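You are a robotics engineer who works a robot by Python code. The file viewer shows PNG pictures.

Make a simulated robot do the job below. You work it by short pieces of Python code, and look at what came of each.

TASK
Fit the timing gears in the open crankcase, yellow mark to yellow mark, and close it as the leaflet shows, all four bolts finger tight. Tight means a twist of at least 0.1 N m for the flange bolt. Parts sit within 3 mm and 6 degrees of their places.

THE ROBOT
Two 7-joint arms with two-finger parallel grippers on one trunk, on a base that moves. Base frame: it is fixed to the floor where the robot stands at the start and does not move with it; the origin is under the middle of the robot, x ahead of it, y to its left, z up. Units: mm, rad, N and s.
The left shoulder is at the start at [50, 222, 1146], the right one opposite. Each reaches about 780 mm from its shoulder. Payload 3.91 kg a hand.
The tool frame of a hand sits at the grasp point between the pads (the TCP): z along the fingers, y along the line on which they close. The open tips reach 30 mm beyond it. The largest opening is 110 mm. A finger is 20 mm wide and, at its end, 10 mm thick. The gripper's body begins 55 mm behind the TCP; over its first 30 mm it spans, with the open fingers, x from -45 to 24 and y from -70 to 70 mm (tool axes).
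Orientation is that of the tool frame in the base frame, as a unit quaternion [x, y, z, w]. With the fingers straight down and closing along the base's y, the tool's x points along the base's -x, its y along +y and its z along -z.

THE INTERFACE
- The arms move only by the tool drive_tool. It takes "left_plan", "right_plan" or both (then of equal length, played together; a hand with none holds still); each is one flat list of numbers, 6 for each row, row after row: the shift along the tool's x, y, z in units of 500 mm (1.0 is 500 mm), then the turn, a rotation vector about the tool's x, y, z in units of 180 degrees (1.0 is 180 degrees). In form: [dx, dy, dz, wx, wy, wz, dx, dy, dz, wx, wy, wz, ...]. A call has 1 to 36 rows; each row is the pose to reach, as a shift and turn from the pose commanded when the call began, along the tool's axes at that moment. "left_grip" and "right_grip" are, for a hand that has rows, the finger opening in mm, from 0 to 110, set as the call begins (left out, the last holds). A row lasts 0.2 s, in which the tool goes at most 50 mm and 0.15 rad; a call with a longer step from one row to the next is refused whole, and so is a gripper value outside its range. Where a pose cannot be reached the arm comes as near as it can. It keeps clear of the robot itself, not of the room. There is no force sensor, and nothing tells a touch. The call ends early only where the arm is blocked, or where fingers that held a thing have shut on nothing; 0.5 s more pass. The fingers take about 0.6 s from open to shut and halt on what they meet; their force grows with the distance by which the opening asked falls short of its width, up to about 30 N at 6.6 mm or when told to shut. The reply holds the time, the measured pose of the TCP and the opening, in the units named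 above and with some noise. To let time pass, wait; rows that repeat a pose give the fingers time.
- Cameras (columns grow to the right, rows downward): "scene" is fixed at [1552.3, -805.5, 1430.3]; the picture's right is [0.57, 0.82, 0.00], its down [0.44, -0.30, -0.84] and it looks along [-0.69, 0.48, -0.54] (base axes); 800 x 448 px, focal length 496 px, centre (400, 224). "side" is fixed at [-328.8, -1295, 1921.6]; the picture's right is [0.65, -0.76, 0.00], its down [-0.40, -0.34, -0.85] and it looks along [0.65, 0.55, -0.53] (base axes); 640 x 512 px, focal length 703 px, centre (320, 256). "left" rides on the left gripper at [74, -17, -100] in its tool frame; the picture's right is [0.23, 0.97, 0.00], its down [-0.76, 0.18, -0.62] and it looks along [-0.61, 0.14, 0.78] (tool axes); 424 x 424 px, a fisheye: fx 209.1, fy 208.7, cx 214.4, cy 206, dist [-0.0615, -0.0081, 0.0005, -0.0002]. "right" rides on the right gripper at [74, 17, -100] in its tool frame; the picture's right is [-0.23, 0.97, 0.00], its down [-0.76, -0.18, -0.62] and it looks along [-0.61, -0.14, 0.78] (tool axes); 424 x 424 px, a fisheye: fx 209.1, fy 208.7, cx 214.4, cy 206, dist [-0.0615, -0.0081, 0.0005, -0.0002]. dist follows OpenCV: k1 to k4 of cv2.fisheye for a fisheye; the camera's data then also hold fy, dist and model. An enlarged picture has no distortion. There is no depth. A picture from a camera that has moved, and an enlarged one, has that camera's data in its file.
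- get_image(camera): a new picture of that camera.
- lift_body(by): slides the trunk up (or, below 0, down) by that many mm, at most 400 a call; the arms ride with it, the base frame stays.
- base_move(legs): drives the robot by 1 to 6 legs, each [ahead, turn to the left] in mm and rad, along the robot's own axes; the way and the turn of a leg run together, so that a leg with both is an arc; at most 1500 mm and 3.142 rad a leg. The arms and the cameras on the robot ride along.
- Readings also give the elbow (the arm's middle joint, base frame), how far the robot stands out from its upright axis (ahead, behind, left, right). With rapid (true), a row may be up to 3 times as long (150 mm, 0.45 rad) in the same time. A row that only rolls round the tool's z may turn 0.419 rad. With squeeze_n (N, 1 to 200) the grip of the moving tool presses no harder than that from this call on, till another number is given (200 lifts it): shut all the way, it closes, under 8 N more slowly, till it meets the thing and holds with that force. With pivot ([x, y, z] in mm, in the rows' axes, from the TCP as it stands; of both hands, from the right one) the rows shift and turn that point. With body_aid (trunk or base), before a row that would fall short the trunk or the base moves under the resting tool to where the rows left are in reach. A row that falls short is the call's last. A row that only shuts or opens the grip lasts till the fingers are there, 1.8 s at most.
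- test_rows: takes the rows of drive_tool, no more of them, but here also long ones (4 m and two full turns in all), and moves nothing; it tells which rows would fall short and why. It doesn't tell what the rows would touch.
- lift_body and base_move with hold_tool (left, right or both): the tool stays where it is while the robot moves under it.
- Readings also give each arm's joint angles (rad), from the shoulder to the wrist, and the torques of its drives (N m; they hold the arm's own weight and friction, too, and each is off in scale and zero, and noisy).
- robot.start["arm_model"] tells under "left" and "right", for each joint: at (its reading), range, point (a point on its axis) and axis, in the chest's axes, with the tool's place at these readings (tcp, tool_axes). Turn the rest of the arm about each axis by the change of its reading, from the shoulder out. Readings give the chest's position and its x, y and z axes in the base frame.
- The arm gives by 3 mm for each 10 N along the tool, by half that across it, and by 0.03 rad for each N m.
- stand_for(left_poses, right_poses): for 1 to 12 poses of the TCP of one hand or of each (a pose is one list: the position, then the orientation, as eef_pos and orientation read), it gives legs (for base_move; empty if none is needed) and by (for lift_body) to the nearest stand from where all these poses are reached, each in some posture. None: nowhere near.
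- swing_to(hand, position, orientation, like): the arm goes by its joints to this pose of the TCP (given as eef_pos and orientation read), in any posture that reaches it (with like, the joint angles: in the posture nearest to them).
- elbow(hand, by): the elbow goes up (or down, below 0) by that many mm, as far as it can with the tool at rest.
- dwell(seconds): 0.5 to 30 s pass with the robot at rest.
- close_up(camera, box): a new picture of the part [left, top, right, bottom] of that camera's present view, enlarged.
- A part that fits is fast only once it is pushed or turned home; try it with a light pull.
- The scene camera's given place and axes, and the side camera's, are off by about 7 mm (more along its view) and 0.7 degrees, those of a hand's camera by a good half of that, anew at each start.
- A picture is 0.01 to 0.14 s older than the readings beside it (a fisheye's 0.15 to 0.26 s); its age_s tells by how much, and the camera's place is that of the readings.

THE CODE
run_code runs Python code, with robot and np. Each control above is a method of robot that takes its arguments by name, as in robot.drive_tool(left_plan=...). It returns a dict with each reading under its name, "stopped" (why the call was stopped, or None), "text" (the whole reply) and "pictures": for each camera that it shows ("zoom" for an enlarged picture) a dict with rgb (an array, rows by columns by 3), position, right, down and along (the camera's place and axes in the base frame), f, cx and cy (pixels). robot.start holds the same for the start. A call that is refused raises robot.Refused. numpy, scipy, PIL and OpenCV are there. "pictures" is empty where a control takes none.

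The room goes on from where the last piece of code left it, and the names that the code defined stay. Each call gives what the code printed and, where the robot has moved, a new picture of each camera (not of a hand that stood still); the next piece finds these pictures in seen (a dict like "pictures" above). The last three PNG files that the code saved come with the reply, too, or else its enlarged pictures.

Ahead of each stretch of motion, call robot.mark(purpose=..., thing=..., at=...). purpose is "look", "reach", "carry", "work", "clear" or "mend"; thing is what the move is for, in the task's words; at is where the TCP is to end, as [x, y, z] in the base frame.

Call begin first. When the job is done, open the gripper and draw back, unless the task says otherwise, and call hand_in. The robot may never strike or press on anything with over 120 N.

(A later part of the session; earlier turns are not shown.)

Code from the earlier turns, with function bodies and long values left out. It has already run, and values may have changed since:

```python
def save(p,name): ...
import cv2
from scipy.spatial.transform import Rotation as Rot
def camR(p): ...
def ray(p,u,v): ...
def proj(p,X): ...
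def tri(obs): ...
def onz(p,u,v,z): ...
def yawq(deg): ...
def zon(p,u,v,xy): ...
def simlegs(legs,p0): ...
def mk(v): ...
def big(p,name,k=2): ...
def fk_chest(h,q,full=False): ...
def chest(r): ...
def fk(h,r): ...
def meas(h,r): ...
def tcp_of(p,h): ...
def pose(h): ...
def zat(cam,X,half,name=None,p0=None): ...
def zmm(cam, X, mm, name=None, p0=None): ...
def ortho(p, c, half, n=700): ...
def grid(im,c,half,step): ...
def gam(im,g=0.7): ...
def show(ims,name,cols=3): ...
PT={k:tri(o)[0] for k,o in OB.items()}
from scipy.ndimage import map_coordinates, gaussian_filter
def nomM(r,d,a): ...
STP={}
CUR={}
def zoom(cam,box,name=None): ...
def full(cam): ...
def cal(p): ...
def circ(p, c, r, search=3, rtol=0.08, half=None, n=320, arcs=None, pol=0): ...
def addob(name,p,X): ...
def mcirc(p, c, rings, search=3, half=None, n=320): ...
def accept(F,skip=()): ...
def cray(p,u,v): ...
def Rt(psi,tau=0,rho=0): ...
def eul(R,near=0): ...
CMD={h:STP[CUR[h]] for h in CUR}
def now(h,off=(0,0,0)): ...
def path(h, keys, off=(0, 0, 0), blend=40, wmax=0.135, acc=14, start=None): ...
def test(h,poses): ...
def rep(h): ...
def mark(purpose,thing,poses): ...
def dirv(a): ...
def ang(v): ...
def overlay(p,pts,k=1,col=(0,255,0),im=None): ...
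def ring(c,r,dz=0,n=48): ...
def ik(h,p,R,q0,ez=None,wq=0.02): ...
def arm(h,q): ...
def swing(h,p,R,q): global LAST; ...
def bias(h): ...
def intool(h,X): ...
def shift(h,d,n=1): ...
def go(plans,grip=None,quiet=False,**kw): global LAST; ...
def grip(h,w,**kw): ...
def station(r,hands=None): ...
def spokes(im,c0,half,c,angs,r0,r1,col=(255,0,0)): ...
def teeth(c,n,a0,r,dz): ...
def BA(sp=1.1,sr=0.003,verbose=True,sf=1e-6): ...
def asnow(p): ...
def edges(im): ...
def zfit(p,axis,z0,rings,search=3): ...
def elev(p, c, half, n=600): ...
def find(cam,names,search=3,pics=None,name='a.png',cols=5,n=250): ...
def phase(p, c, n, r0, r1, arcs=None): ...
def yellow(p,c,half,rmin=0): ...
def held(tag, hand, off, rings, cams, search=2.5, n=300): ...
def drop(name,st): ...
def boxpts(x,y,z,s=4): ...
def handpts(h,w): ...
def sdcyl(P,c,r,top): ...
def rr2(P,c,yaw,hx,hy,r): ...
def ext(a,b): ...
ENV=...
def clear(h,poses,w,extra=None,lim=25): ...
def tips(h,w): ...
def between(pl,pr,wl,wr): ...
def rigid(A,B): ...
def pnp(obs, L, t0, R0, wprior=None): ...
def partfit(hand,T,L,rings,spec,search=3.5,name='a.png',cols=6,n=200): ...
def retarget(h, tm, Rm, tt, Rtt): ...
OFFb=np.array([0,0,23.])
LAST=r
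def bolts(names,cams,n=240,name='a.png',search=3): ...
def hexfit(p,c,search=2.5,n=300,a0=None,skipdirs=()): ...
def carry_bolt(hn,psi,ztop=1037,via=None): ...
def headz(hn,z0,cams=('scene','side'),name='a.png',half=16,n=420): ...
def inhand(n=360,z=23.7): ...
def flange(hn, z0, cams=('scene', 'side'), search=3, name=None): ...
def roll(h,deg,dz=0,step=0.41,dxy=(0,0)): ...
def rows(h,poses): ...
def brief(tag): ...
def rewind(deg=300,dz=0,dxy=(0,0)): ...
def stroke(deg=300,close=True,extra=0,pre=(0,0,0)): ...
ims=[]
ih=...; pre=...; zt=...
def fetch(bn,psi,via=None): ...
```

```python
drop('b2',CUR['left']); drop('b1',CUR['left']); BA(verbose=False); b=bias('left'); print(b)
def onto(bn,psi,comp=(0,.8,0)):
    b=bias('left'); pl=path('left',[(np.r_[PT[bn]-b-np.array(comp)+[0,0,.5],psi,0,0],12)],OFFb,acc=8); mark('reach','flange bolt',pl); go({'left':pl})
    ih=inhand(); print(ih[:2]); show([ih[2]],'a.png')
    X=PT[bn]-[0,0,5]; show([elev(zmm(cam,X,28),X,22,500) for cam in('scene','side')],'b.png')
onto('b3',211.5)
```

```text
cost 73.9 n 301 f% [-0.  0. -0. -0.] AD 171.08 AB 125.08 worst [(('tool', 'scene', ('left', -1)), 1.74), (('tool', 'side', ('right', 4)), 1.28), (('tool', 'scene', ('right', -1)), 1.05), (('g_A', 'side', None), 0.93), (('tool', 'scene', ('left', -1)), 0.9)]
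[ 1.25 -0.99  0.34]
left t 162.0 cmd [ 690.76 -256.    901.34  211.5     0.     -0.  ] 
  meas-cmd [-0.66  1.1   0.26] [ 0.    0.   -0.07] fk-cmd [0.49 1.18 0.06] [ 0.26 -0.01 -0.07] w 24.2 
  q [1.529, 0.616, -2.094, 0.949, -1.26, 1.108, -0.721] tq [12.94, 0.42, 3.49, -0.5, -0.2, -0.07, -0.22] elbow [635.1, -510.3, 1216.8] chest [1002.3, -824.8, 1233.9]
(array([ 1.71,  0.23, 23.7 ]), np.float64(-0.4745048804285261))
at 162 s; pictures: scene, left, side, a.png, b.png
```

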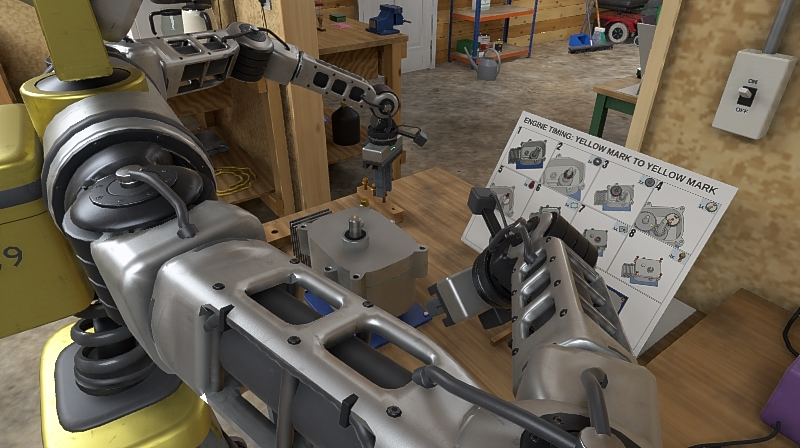

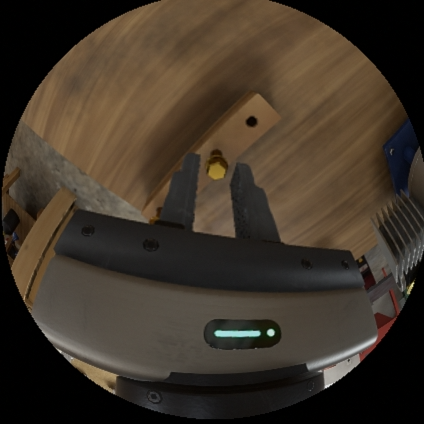

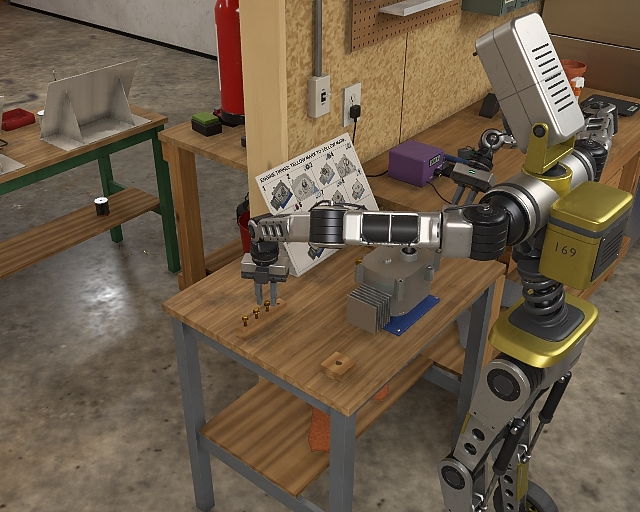

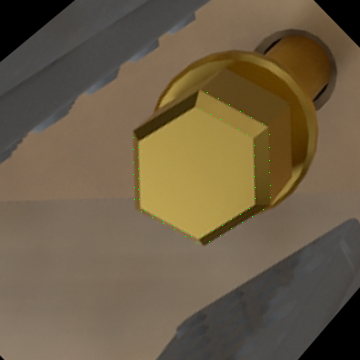

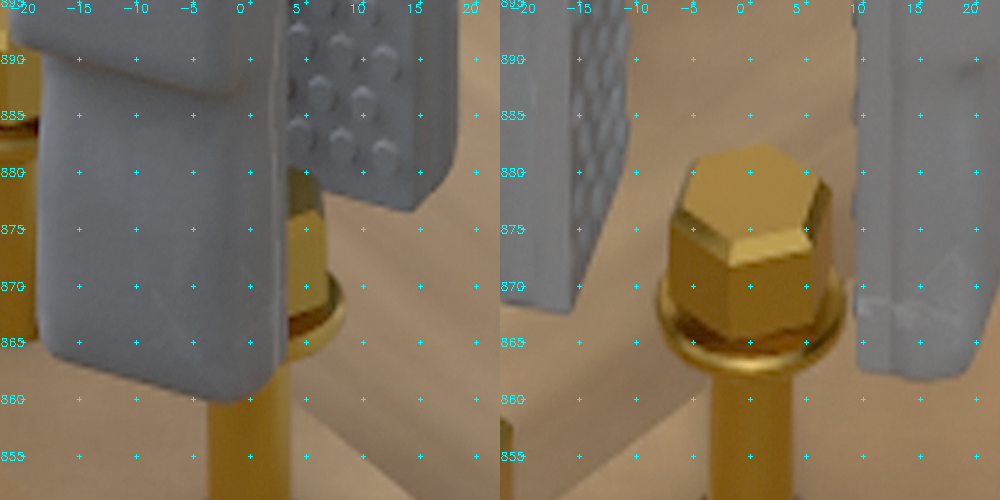

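```python
go({'left':shift('left',CMD['left'][1]@[1.8,0,0])},quiet=True); print(inhand()[:2])
grip('left',0,quiet=True); brief('grip'); IH0=inhand(); print(IH0[:2])
assert 12.5<LAST['left_gripper_width']<14.2
BOLT=np.vstack([ring([0,0,z],4,n=8) for z in(50,60,70,78)])
carry_bolt('hD',325,via=(900,-345))
def hover(hn):
    H=PT[hn]; X=H+[0,0,32]
    show([elev(zmm(cam,X,48),X,36,600) for cam in('scene','side')],'a.png'); z=zmm('left',X,30); big(gam(z['rgb']),'b.png',1.2); print(inhand()[:2])
hover('hD')
```

```text
(array([-0.27,  0.94, 23.7 ]), np.float64(-0.3546025749381556))
grip t 163.1 w 13.5 q7 -0.723 tq [12.98, 0.0, 3.6, -0.33, -0.25, 0.03, -0.25] d [-0.3  -1.04 -0.04] dyaw -0.07
(array([-1.21,  0.03, 23.7 ]), np.float64(0.005397425061829608))
22 every row is in reach {'bolts': (-9.2, 2), 'table': (8.1, 0), 'case': (8.0, 21), 'crank': (18.1, 16)} 81.0
left t 167.9 cmd [1040.51 -528.86 1060.    325.      0.     -0.  ] 
  meas-cmd [ 0.69 -2.04 -3.7 ] [ 0.29  0.15 -0.28] fk-cmd [ 0.81 -1.38 -2.76] [ 0.32  0.18 -0.19] w 13.5 
  q [2.274, -0.014, -2.112, 1.997, -1.0, 0.89, 2.59] tq [7.36, 3.0, 3.08, -1.29, -0.22, -0.07, -0.26] elbow [810.6, -533.7, 1421.3] chest [1003.1, -824.4, 1236.4]
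(array([-1.18,  0.03, 23.69]), np.float64(0.7158053010236927))
at 168 s; pictures: scene, left, side, a.png, b.png
```

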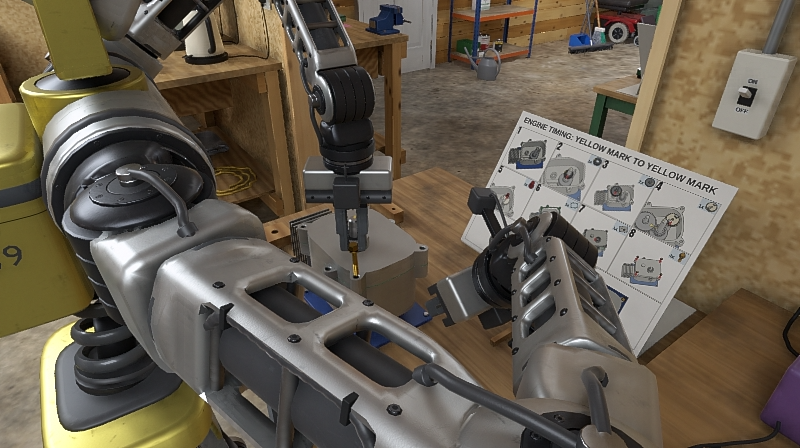

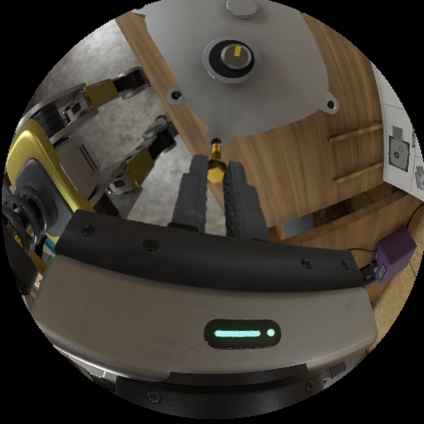

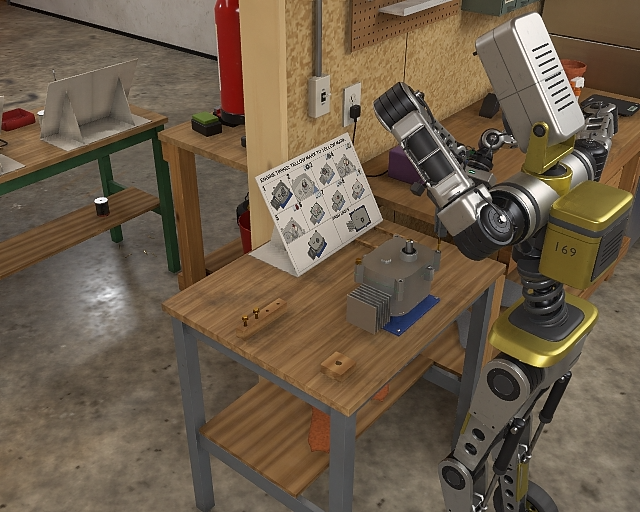

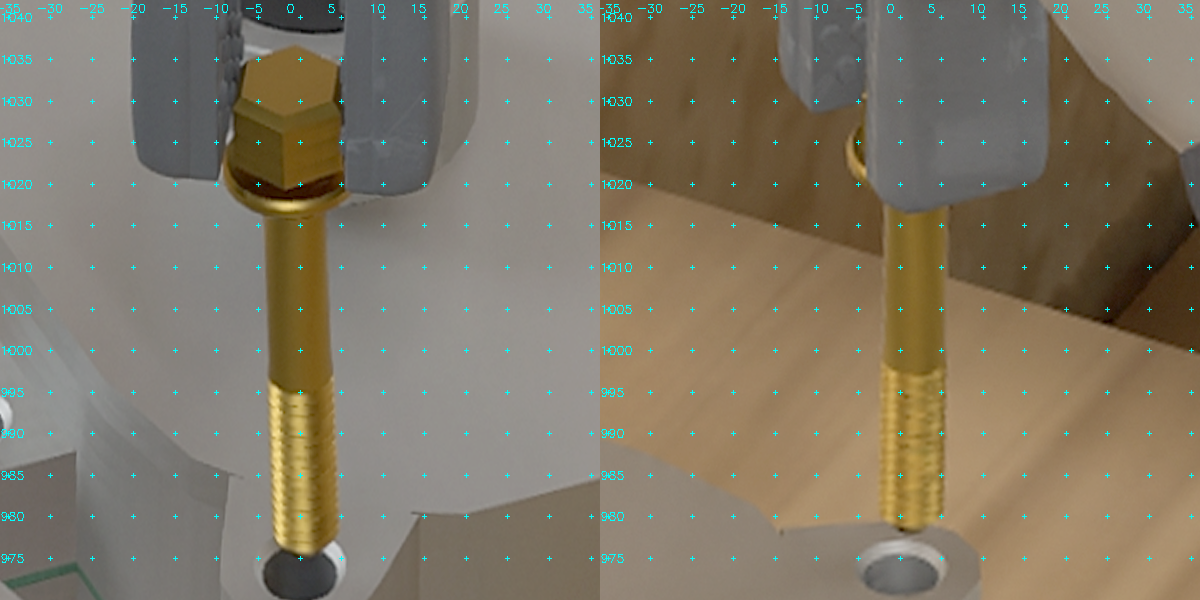

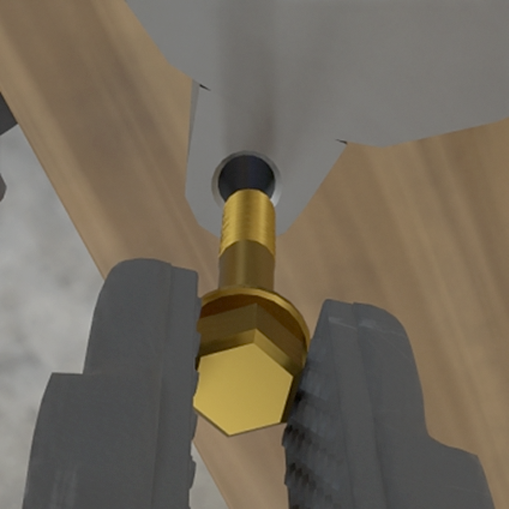

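```python
def shank(hn,zlo,zhi,cams=('scene','side')):
    H=PT[hn]; E=[];Lns=[]
    for cam in cams:
        X=np.r_[H[:2],(zlo+zhi)/2]; p=zmm(cam,X,(zhi-zlo)/2+10); q=cal(p); e=np.cross(X-q['position'],[0,0,1]); e/=np.linalg.norm(e)
        us=np.arange(-9,9,.05); zs=np.arange(zlo,zhi,.5); U,V=np.meshgrid(us,zs); uv=proj(q,np.r_[H[:2],0]+U.ravel()[:,None]*e+V.ravel()[:,None]*[0,0,1]).reshape(*U.shape,2).astype(np.float32)
        im=cv2.remap(p['rgb'],uv[...,0],uv[...,1],cv2.INTER_LINEAR).astype(float); g=gaussian_filter(np.log(im+12),(3,2,0)); d=np.sqrt((np.gradient(g,axis=1)**2).sum(2)); best=(-1,)
        for a in np.arange(-4,4,.05):
            for b in np.arange(-.06,.06,.002):
                c=a+b*(zs-X[2]); s=sum(np.sqrt(d[np.arange(len(zs)),np.clip(np.round((c+r+9)/.05).astype(int),0,len(us)-1)]).mean() for r in(-3.85,3.85)); best=max(best,(s,a,b))
        E.append(e[:2]);Lns.append(best[1:])
    S=np.linalg.lstsq(np.array(E),np.array(Lns),rcond=None)[0]; zm=(zlo+zhi)/2; print('views',np.round(Lns,3).tolist())
    return lambda z: S[:,0]+S[:,1]*(z-zm)
ax=shank('hD',981,1014); print('tip',ax(979),'head',ax(1030)); f=flange('hD',1033,cams=('scene','left')); print(f)
def feed(hn,ax,ztop,press=1.2):
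    n0=now('left',OFFb); tip=-ax(ztop-54); head=-ax(ztop-3)+0.6*(PT[hn[1]]-PT[hn])[:2]; assert np.abs(tip).max()<4 and np.abs(head).max()<4
    h=ztop-54-974
    pl=path('left',[(n0+np.r_[tip,-max(h-3,1),0,0,0],3,1),(n0+np.r_[tip,-h-5,0,0,0],4,1),(n0+np.r_[head,-h-22,0,0,0],6,2),(n0+np.r_[head,990-press-ztop,0,0,0],5)],OFFb,acc=4)
    mark('carry','flange bolt',pl); go({'left':pl}); headz(hn,992); print(inhand()[:2])
zt=f[0][0][2]; assert 1031<zt<1035
feed('hD',ax,zt); print(flange('hD',990,cams=('scene','left')))
```

```text
views [[0.1, -0.034], [1.65, 0.016]]
tip [ 2.17 -0.33] head [ 1.23 -1.8 ]
((array([1041.58, -531.04, 1033.75]), [0.16, 0.16]), [np.float64(56.0), np.float64(55.0)])
left t 170.4 cmd [1039.28 -526.97 1015.05  325.      0.     -0.  ] 
  meas-cmd [ 0.72 -2.13 -2.05] [ 0.22 -0.07 -0.17] fk-cmd [ 1.23 -0.56 -0.88] [ 0.19  0.05 -0.25] w 13.5 
  q [2.203, -0.079, -2.203, 1.986, -1.086, 0.785, 2.635] tq [9.32, 3.11, 1.92, -0.78, -0.63, 0.28, -0.21] elbow [827.6, -527.2, 1399.4] chest [1003.2, -824.6, 1236.4]
(array([-1.17,  0.11, 23.7 ]), np.float64(0.12632632684852751))
((array([1040.67, -529.18,  990.18]), [0.23, 0.23]), [np.float64(55.6), np.float64(55.0)])
at 170 s; pictures: scene, left, side, a.png
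```

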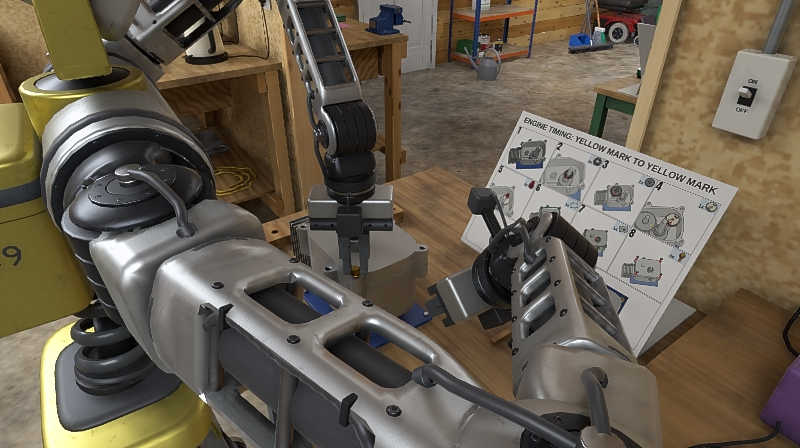

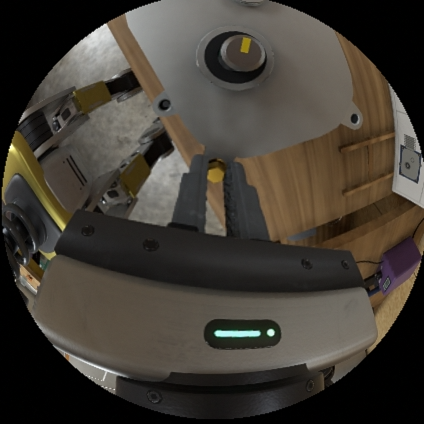

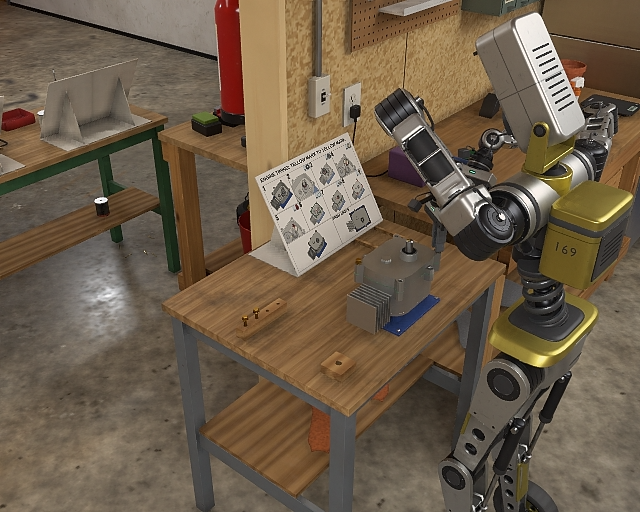

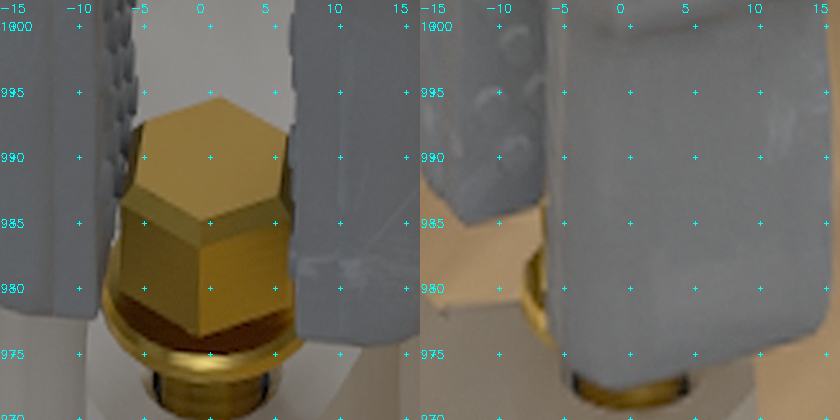

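```python
def hz(hn,z0,cam='scene'):
    X=np.r_[0.4*PT[hn][:2]+0.6*PT[hn[1]][:2],z0]; z=zmm(cam,X,20); c,a,s,o=hexfit(z,X,2,n=240); return zon(cal(z),*proj(cal(z),c),X),a%60,o
def screw(hn,cam='scene',nmax=5,zt=990.0):
    pl=roll('left',300,-1.05); t=test('left',pl); b=between(pl,[CMD['right']],22,22).min(); cl=clear('left',[(p-[0,0,5],R) for p,R in pl],22); print(t,b,cl)
    assert 'every' in t and b>20
    ims=[]; pre=np.zeros(3)
    for i in range(nmax):
        stroke(300,close=i>0,pre=pre); ih=inhand(240); ims.append(ih[2]); print('  held',ih[:2]); zt-=1.05
        if LAST['stopped'] or not 12.9<LAST['left_gripper_width']<14.2 or abs(ih[1])>8: print('resistance'); break
        if i==nmax-1: break
        rewind(300,dz=1.3 if i==0 else 0); ih=inhand(240); ims.append(ih[2]); f=hz(hn,zt,cam); print('  open',ih[:2],f[:2])
        if abs(ih[1])>14 or abs(ih[0][1])>2.2 or abs(ih[0][0])>3.3 or abs(f[0][2]-zt)>0.8: print('off'); break
        pre=CMD['left'][1]@np.array([0.5*(ih[0][0]+0.6),0.5*(ih[0][1]-0.25),0])
    show(ims,'b.png',5); headz(hn,990)
screw('hD')
```

```text
every row is in reach 60.0 {'case': (5.0, 13)}
turn t 173.8 w 13.5 q7 -2.443 tq [10.04, 1.1, 4.82, -0.33, -0.95, 0.05, -0.11] d [ 0.62 -1.83 -0.61] dyaw -0.51
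  held (array([-1.06,  0.07, 23.7 ]), np.float64(0.9541858158554817))
back t 177.2 w 21.5 q7 2.655 tq [8.39, 2.9, 2.49, -1.03, -0.11, -0.07, -0.16] d [ 1.12 -1.73 -1.71] dyaw 0.20
  open (array([-0.96, -0.23, 23.69]), np.float64(6.2446230671912915)) (array([1040.49, -528.81,  988.91]), np.float64(54.96))
turn t 180.8 w 14.0 q7 -2.438 tq [8.67, 0.88, 3.51, -0.57, -0.63, 0.08, -0.23] d [ 0.7  -2.43 -1.47] dyaw -0.18
  held (array([-1.14, -0.15, 23.7 ]), np.float64(0.7383544251237595))
back t 184.5 w 21.4 q7 2.669 tq [7.87, 3.24, 2.8, -1.15, -0.28, -0.06, -0.22] d [ 0.1  -1.13 -2.27] dyaw 0.20
  open (array([-2.22,  0.2 , 23.68]), np.float64(1.8046230671913008)) (array([1040.53, -528.74,  987.75]), np.float64(55.56))
turn t 188.2 w 13.6 q7 -2.436 tq [9.24, 0.28, 5.43, -0.61, -0.61, -0.51, -0.3] d [-0.05 -2.64 -2.32] dyaw -0.40
  held (array([-1.8 ,  0.03, 23.69]), np.float64(-0.5972935250954308))
back t 191.8 w 21.4 q7 2.684 tq [8.79, 2.67, 2.97, -0.77, -0.05, 0.15, -0.23] d [ 0.65 -1.44 -0.72] dyaw 0.20
  open (array([-0.03, -0.29, 23.7 ]), np.float64(5.283796501076026)) (array([1040.53, -528.74,  986.7 ]), np.float64(54.96))
turn t 195.4 w 13.7 q7 -2.431 tq [8.81, 0.97, 4.04, 0.67, 0.19, 0.61, -0.2] d [ 1.44 -2.18 -1.98] dyaw 0.07
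  held (array([ 0.08, -0.21, 23.7 ]), np.float64(0.009672780314005536))
back t 198.8 w 21.5 q7 2.691 tq [8.18, 2.77, 2.99, -0.58, -0.23, 0.04, -0.25] d [ 0.04 -2.28  0.12] dyaw 0.09
  open (array([ 0.21,  0.76, 23.7 ]), np.float64(3.9538439472349296)) (array([1040.52, -528.76,  985.68]), np.float64(55.56))
turn t 202.5 w 12.7 q7 -2.431 tq [9.4, 1.45, 2.4, 0.53, -0.72, 0.85, -0.56] d [ 0.13 -1.22 -1.64] dyaw 0.07
  held (array([ 0.5 , -0.27, 23.7 ]), np.float64(-19.55018150373853))
resistance
at 203 s; pictures: scene, left, side, b.png, a.png
```

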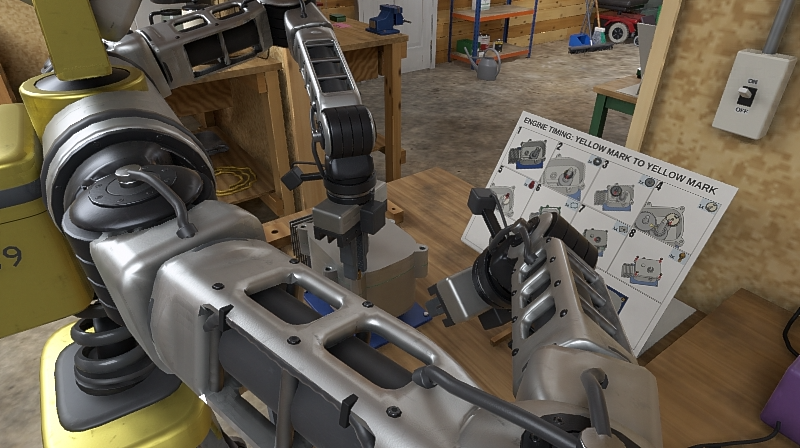

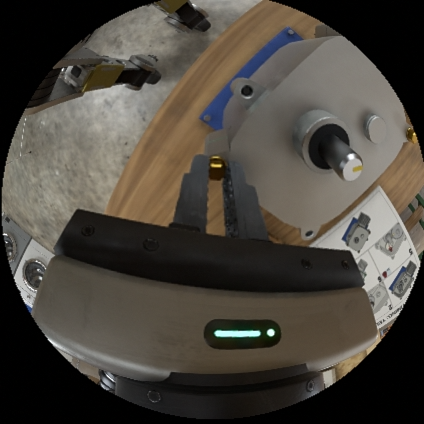

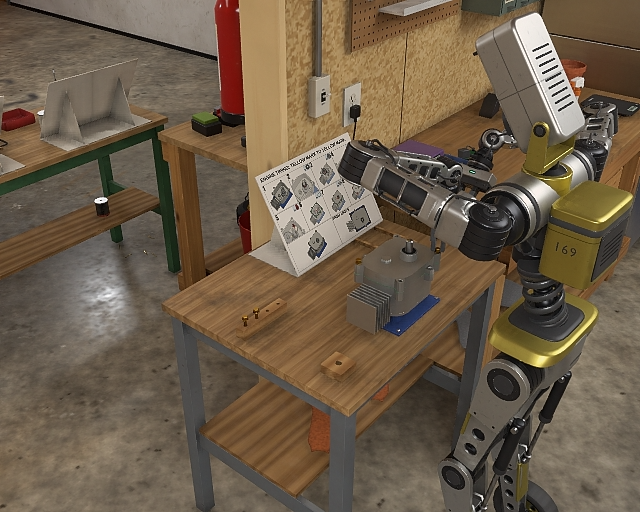

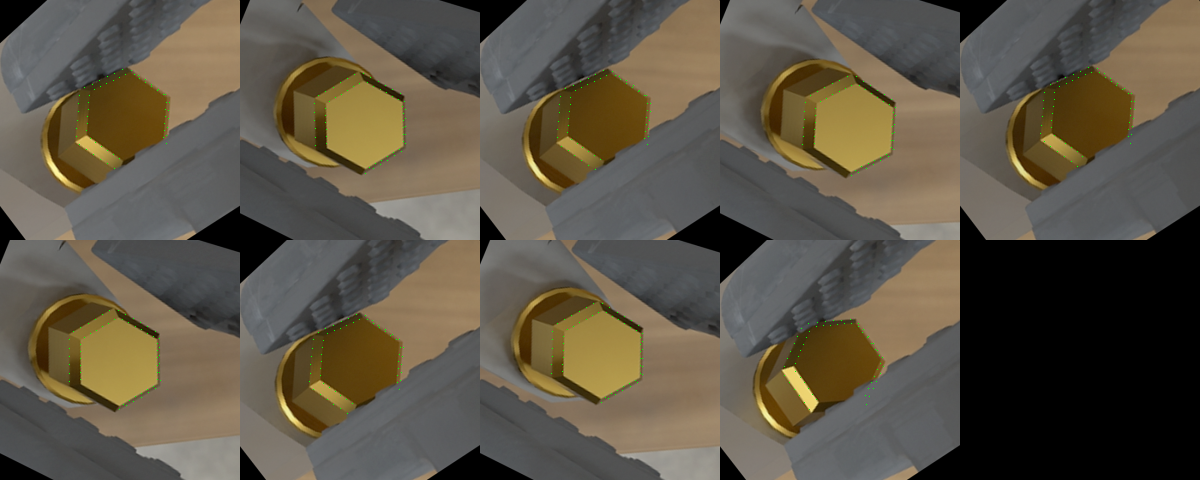

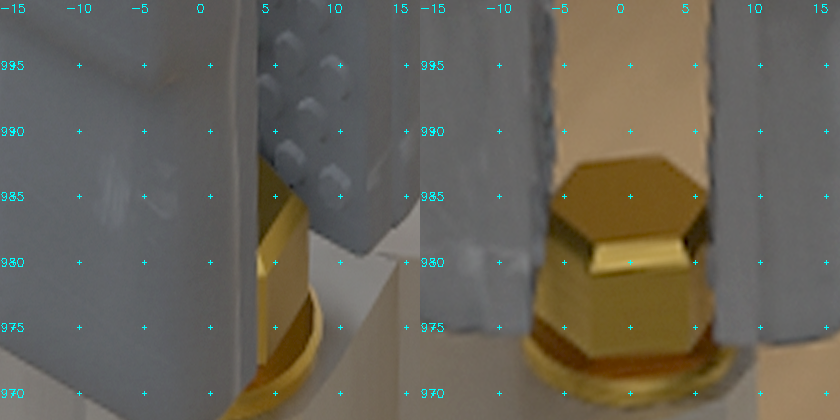

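```python
ENV['heads']=lambda P:np.min([sdcyl(P,PT[n],8.5,985) for n in DONE],0); DONE=['hB']
fetch('b2',211.5,via=(800,-330)); DONE.append('hD')
print(flange('hD',985)); headz('hD',984,name='c.png',half=13,n=500)
bolts(['b2'],['left'],search=4); BA(verbose=False); print(bias('left'),eul(STP[CUR['left']][1],211))
assert np.abs(bias('left')).max()<3
```

```text
29 every row is in reach {'case': (11.9, 0), 'crank': (15.0, 8), 'bolts': (16.2, 28)}
open t 203.1 w 23.6 q7 -2.435 tq [9.46, 0.37, 4.89, 0.61, -0.11, 0.0, -0.2] d [ 0.03 -0.02 -2.14] dyaw -0.18
(array([-1.38, -2.03, 23.7 ]), np.float64(-19.301829394927154))
left t 209.4 cmd [ 652.15 -257.29  925.18  211.5     0.     -0.  ] 
  meas-cmd [ 0.35 -0.41  0.02] [ 0.39 -0.13 -0.29] fk-cmd [ 0.3  -0.77  1.13] [ 0.34 -0.04 -0.27] w 23.6 
  q [1.597, 0.684, -2.15, 0.951, -1.203, 1.129, -0.815] tq [13.3, -0.04, 3.1, -0.56, -0.27, -0.12, -0.12] elbow [615.2, -520.7, 1231.6] chest [1003.2, -825.3, 1236.0]
((array([1041.32, -528.78,  985.95]), [0.6, 0.6]), [np.float64(36.5), np.float64(45.5)])
b2 left [ 652.43 -257.89  878.18] [ 0.28 -0.6 ] 1.7 0.92
cost 74.1 n 302 f% [-0.  0. -0. -0.] AD 171.07 AB 125.07 worst [(('tool', 'scene', ('left', -1)), 1.7), (('tool', 'side', ('right', 4)), 1.28), (('tool', 'scene', ('right', -1)), 1.03), (('g_A', 'side', None), 0.93), (('tool', 'scene', ('left', -1)), 0.89)]
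[ 0.09  0.07 -0.05] [211.21   0.31   0.28]
at 209 s; pictures: scene, left, side, c.png, a.png
```

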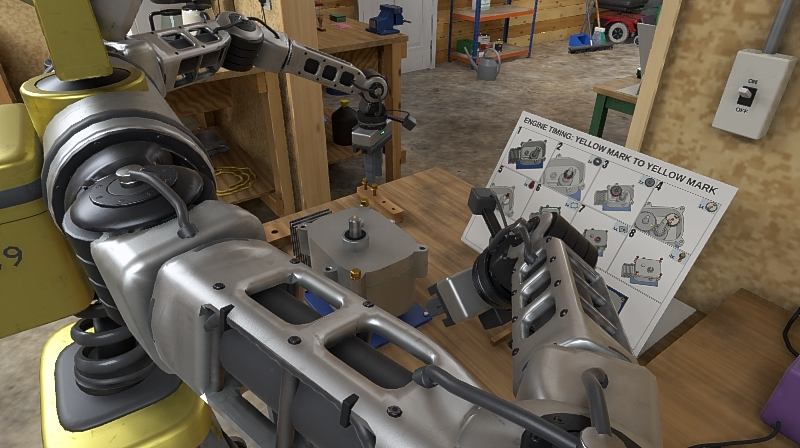

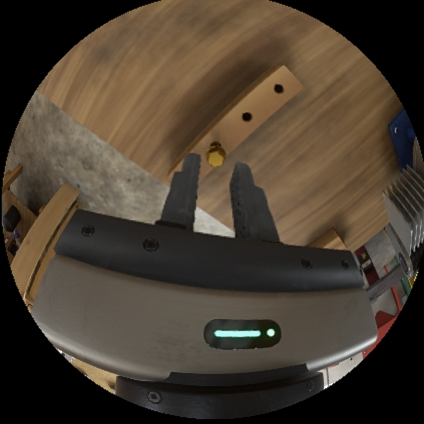

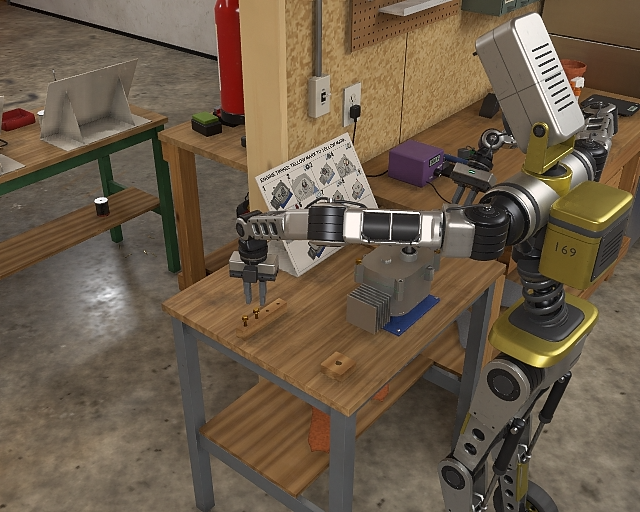

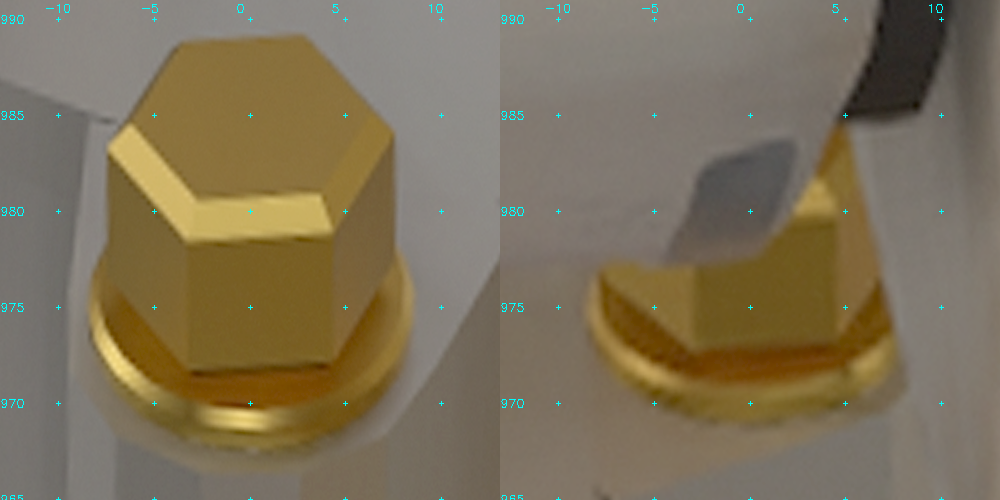

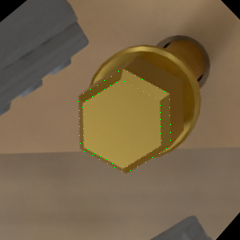

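```python
onto('b2',211.7,comp=(-.5,1.2,0))
def take():
    ih=inhand(); x,y=ih[0][0]+0.3,ih[0][1]-0.2
    assert abs(x)<3.5 and abs(y)<3 and abs(ih[1])<4
    if abs(x)>1.3 or abs(y)>0.7: go({'left':shift('left',CMD['left'][1]@[x*.8,y,0])},quiet=True); print('trimmed',inhand()[:2])
    grip('left',0,quiet=True); brief('grip'); print(inhand()[:2]); assert 12.5<LAST['left_gripper_width']<14.2
take()
carry_bolt('hA',340,via=(770,-385)); hover('hA')
```

```text
left t 210.4 cmd [ 652.6  -258.62  901.75  211.7     0.     -0.  ] 
  meas-cmd [-0.9  -0.38 -0.35] [ 0.42 -0.24 -0.01] fk-cmd [-0.14 -0.76  0.76] [ 0.35 -0.15  0.07] w 23.6 
  q [1.539, 0.665, -2.143, 0.911, -1.199, 1.091, -0.822] tq [12.22, 0.42, 2.6, -0.8, -0.2, -0.13, -0.2] elbow [620.7, -520.9, 1216.2] chest [1003.0, -825.3, 1236.0]
(array([ 1.46, -1.33, 23.72]), np.float64(-1.2070418435548333))
trimmed (array([-0.69,  0.63, 23.69]), np.float64(-0.7268997932594345))
grip t 211.6 w 13.6 q7 -0.829 tq [12.61, 0.45, 3.02, -0.61, -0.17, -0.1, -0.25] d [ 0.21 -0.52 -0.15] dyaw -0.01
(array([-1.79,  0.05, 23.69]), np.float64(0.3534457144967291))
23 every row is in reach {'bolts': (-9.0, 0), 'table': (8.7, 0), 'case': (8.0, 22)} 262.0
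left t 216.6 cmd [ 869.58 -534.33 1060.    340.      0.     -0.  ] 
  meas-cmd [ 0.12 -3.47 -3.3 ] [ 0.49  0.15 -0.28] fk-cmd [ 0.77 -2.25 -2.24] [ 0.55  0.08 -0.27] w 13.6 
  q [2.255, 0.674, -2.224, 2.412, -1.339, 1.079, 2.756] tq [6.93, -1.39, 3.15, -0.19, -0.23, -0.05, -0.19] elbow [616.9, -567.8, 1378.7] chest [1003.1, -825.3, 1236.0]
(array([-1.74,  0.07, 23.69]), np.float64(0.24268536613170255))
at 217 s; pictures: scene, left, side, a.png, b.png
```

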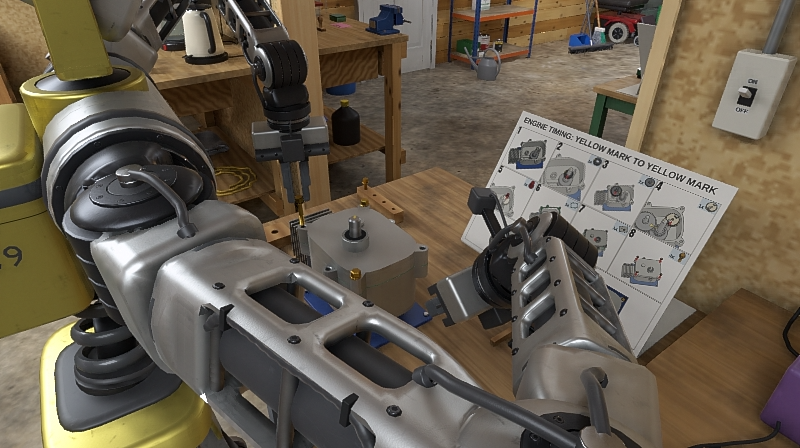

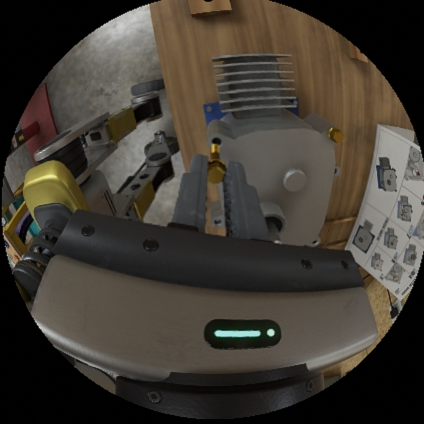

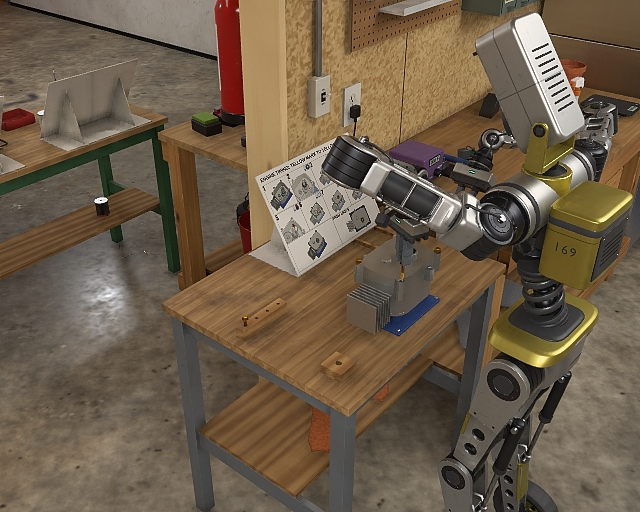

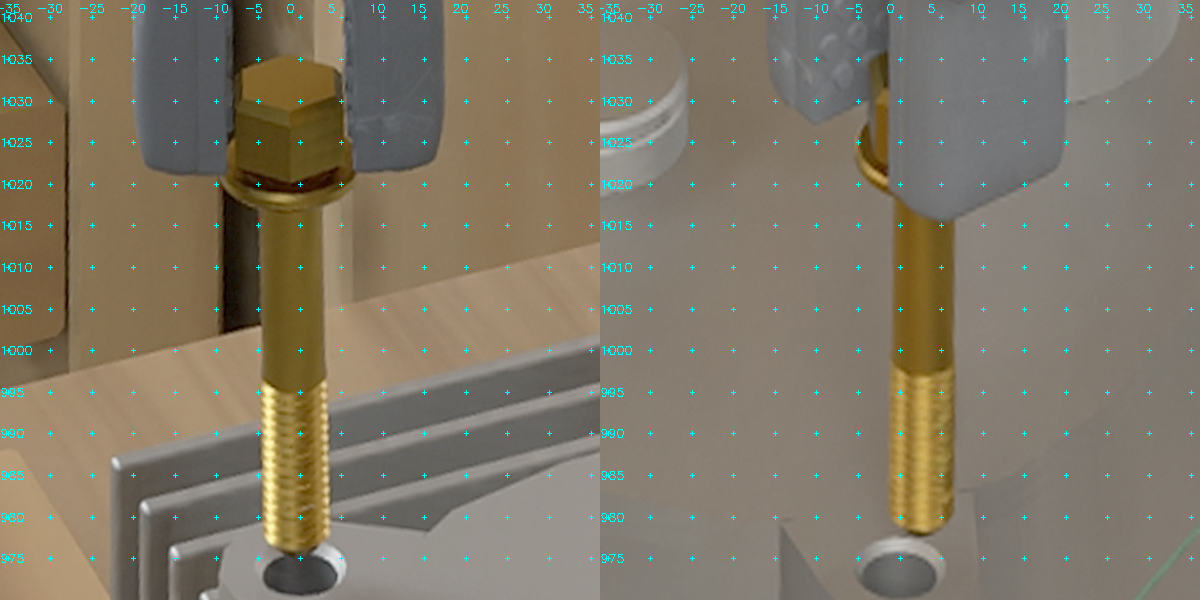

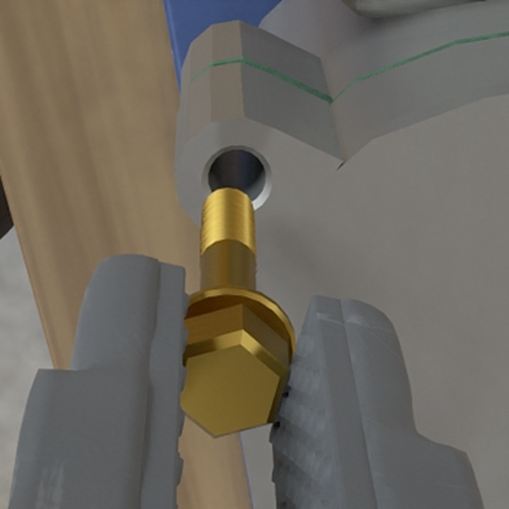

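```python
import inspect
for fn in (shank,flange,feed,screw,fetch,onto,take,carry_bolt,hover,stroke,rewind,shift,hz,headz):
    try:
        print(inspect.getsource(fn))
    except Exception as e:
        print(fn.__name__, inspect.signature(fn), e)
ax=shank('hA',981,1014)
print(ax)
f=flange('hA',1033,cams=('scene','left'))
print(f)
```

```text
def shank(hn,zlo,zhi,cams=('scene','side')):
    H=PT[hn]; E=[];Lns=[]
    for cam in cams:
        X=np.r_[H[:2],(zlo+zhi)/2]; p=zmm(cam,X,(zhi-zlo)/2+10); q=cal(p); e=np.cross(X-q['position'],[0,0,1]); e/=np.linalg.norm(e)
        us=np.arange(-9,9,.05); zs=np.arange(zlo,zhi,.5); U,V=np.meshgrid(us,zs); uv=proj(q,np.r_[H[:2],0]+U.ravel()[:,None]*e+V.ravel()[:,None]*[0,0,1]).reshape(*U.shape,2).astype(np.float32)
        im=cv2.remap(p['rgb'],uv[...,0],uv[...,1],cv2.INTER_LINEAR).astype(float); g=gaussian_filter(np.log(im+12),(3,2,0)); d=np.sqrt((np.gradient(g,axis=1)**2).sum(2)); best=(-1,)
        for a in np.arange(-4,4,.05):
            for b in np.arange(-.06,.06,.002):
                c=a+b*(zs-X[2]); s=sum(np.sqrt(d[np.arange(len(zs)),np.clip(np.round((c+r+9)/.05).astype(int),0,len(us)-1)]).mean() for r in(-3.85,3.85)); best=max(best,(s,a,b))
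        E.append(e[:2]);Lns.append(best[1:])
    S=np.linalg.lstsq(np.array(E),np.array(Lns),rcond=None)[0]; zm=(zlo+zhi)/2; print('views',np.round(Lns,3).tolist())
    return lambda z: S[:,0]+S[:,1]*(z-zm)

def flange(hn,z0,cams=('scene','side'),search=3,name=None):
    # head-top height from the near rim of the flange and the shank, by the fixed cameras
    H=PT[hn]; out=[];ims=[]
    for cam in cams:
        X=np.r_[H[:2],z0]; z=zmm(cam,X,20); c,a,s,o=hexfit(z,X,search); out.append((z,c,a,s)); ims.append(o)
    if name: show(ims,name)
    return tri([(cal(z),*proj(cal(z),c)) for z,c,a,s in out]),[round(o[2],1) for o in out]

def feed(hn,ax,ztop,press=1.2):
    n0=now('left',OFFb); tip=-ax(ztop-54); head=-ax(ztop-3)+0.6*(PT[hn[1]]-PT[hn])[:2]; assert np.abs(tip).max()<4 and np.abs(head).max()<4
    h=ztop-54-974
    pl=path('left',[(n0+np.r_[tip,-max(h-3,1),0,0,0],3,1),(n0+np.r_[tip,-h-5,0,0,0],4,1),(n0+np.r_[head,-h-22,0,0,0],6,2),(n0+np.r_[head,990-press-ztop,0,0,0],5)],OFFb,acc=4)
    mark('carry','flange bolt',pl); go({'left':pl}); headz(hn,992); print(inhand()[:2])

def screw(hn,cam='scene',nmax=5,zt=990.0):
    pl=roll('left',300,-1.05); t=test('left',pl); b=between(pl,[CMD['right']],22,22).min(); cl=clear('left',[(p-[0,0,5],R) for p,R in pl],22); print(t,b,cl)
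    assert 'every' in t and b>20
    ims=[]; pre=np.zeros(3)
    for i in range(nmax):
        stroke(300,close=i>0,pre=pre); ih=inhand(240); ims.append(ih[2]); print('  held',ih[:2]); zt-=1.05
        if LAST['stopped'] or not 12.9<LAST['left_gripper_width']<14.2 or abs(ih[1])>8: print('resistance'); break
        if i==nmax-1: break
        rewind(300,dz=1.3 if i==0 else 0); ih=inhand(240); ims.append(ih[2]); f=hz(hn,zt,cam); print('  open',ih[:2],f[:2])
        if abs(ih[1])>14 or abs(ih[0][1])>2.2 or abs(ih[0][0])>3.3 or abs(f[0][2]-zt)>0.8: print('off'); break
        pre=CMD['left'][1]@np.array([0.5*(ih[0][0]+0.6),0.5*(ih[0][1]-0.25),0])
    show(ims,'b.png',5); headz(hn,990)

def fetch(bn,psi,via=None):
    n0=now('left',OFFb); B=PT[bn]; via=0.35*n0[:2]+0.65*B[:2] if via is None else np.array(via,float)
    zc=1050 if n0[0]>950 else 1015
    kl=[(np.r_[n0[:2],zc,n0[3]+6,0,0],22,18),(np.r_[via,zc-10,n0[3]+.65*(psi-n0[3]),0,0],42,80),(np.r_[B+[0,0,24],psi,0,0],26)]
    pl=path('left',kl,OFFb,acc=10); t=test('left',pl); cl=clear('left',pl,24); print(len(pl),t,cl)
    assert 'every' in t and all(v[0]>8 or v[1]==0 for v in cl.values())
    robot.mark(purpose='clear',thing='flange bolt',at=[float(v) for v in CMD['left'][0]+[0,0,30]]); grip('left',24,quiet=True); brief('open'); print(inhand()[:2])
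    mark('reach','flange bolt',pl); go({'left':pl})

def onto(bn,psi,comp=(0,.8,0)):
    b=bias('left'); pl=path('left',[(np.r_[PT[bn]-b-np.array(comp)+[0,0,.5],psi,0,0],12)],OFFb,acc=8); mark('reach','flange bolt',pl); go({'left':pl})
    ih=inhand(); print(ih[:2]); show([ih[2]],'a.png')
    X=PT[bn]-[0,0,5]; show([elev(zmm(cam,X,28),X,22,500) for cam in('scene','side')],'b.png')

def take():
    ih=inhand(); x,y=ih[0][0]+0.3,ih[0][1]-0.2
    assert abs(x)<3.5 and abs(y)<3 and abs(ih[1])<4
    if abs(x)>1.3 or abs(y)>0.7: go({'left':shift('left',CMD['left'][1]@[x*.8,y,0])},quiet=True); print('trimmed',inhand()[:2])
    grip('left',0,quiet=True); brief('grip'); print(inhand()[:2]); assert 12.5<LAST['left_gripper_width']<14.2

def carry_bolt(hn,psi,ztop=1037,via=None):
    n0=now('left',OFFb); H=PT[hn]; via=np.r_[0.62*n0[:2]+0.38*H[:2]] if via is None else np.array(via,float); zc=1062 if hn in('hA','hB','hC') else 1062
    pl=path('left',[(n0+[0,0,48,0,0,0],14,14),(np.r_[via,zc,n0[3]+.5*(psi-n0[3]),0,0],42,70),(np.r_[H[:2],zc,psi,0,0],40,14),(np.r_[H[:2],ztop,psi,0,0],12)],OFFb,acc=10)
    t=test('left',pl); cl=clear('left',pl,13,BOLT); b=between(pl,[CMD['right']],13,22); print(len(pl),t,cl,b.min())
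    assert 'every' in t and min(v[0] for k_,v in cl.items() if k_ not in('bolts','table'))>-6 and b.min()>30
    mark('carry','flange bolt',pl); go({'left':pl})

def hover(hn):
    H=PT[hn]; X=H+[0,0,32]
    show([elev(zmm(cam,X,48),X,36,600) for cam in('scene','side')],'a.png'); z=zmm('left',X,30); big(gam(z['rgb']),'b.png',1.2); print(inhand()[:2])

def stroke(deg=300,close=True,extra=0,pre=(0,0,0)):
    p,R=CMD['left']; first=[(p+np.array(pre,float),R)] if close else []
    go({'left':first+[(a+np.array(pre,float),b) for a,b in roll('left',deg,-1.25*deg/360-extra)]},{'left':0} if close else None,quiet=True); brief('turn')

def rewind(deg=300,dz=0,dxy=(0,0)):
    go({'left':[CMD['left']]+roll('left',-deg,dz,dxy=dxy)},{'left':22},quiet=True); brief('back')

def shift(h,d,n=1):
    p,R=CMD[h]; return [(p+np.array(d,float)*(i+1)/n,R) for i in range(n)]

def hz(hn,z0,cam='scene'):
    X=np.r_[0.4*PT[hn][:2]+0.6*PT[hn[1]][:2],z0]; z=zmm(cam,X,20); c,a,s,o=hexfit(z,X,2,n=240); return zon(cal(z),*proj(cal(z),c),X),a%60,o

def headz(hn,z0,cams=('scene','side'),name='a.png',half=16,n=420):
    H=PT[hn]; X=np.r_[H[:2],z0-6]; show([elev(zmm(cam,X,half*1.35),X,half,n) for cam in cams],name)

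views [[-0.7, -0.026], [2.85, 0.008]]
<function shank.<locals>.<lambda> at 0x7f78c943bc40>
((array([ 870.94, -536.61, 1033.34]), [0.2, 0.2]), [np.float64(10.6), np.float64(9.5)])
at 217 s; pictures: 1132_zoom.png, 1134_zoom.png, 1136_zoom.png
```

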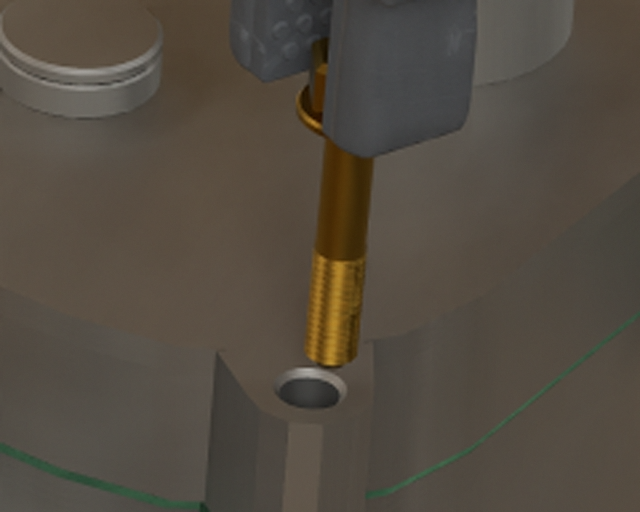

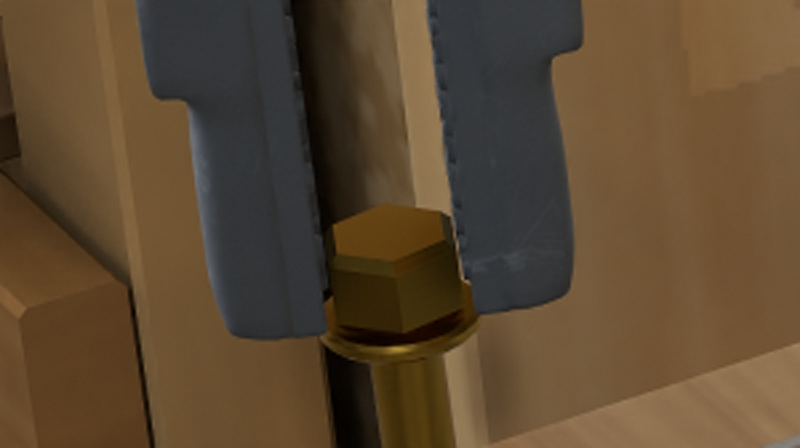

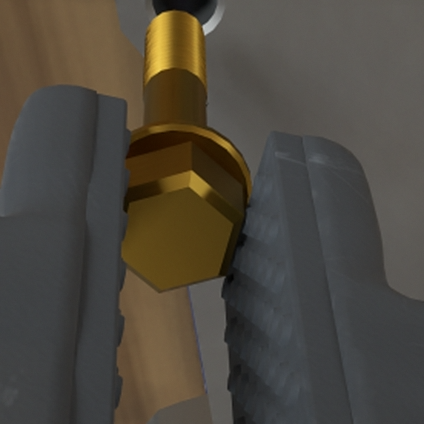

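```python
zt=f[0][0][2]; print(zt, ax(zt-54), ax(zt-3), f[0][0][:2]-PT['hA'][:2], PT['A']-PT['hA'])
feed('hA',ax,zt)
brief('fed')
print(flange('hA',990,cams=('scene','left'),name='b.png'), PT['hA'], PT['A'])
```

```text
1033.3356154154183 [ 2.87 -1.38] [ 1.96 -2.44] [ 1.36 -2.27] [ -0.07   0.59 -29.74]
left t 219.2 cmd [ 867.58 -531.54 1015.46  340.      0.     -0.  ] 
  meas-cmd [ 1.42 -2.36 -1.26] [ 0.45 -0.08 -0.28] fk-cmd [ 0.47 -2.47 -1.5 ] [ 0.4   0.03 -0.32] w 13.6 
  q [2.077, 0.679, -2.236, 2.396, -1.538, 1.07, 2.827] tq [6.89, -0.8, 2.54, 0.35, -0.55, 0.13, -0.26] elbow [614.8, -545.9, 1341.4] chest [1002.9, -825.8, 1235.4]
(array([-1.74,  0.07, 23.7 ]), np.float64(-0.2380956879213869))
fed t 219.2 w 13.6 q7 2.827 tq [6.89, -0.8, 2.54, 0.35, -0.55, 0.13, -0.26] d [ 1.42 -2.36 -1.26] dyaw -0.28
((array([ 870.56, -534.23,  990.63]), [0.01, 0.01]), [np.float64(10.0), np.float64(9.5)]) [ 869.58 -534.33  974.1 ] [ 869.51 -533.74  944.36]
at 219 s; pictures: scene, left, side, a.png, b.png
```

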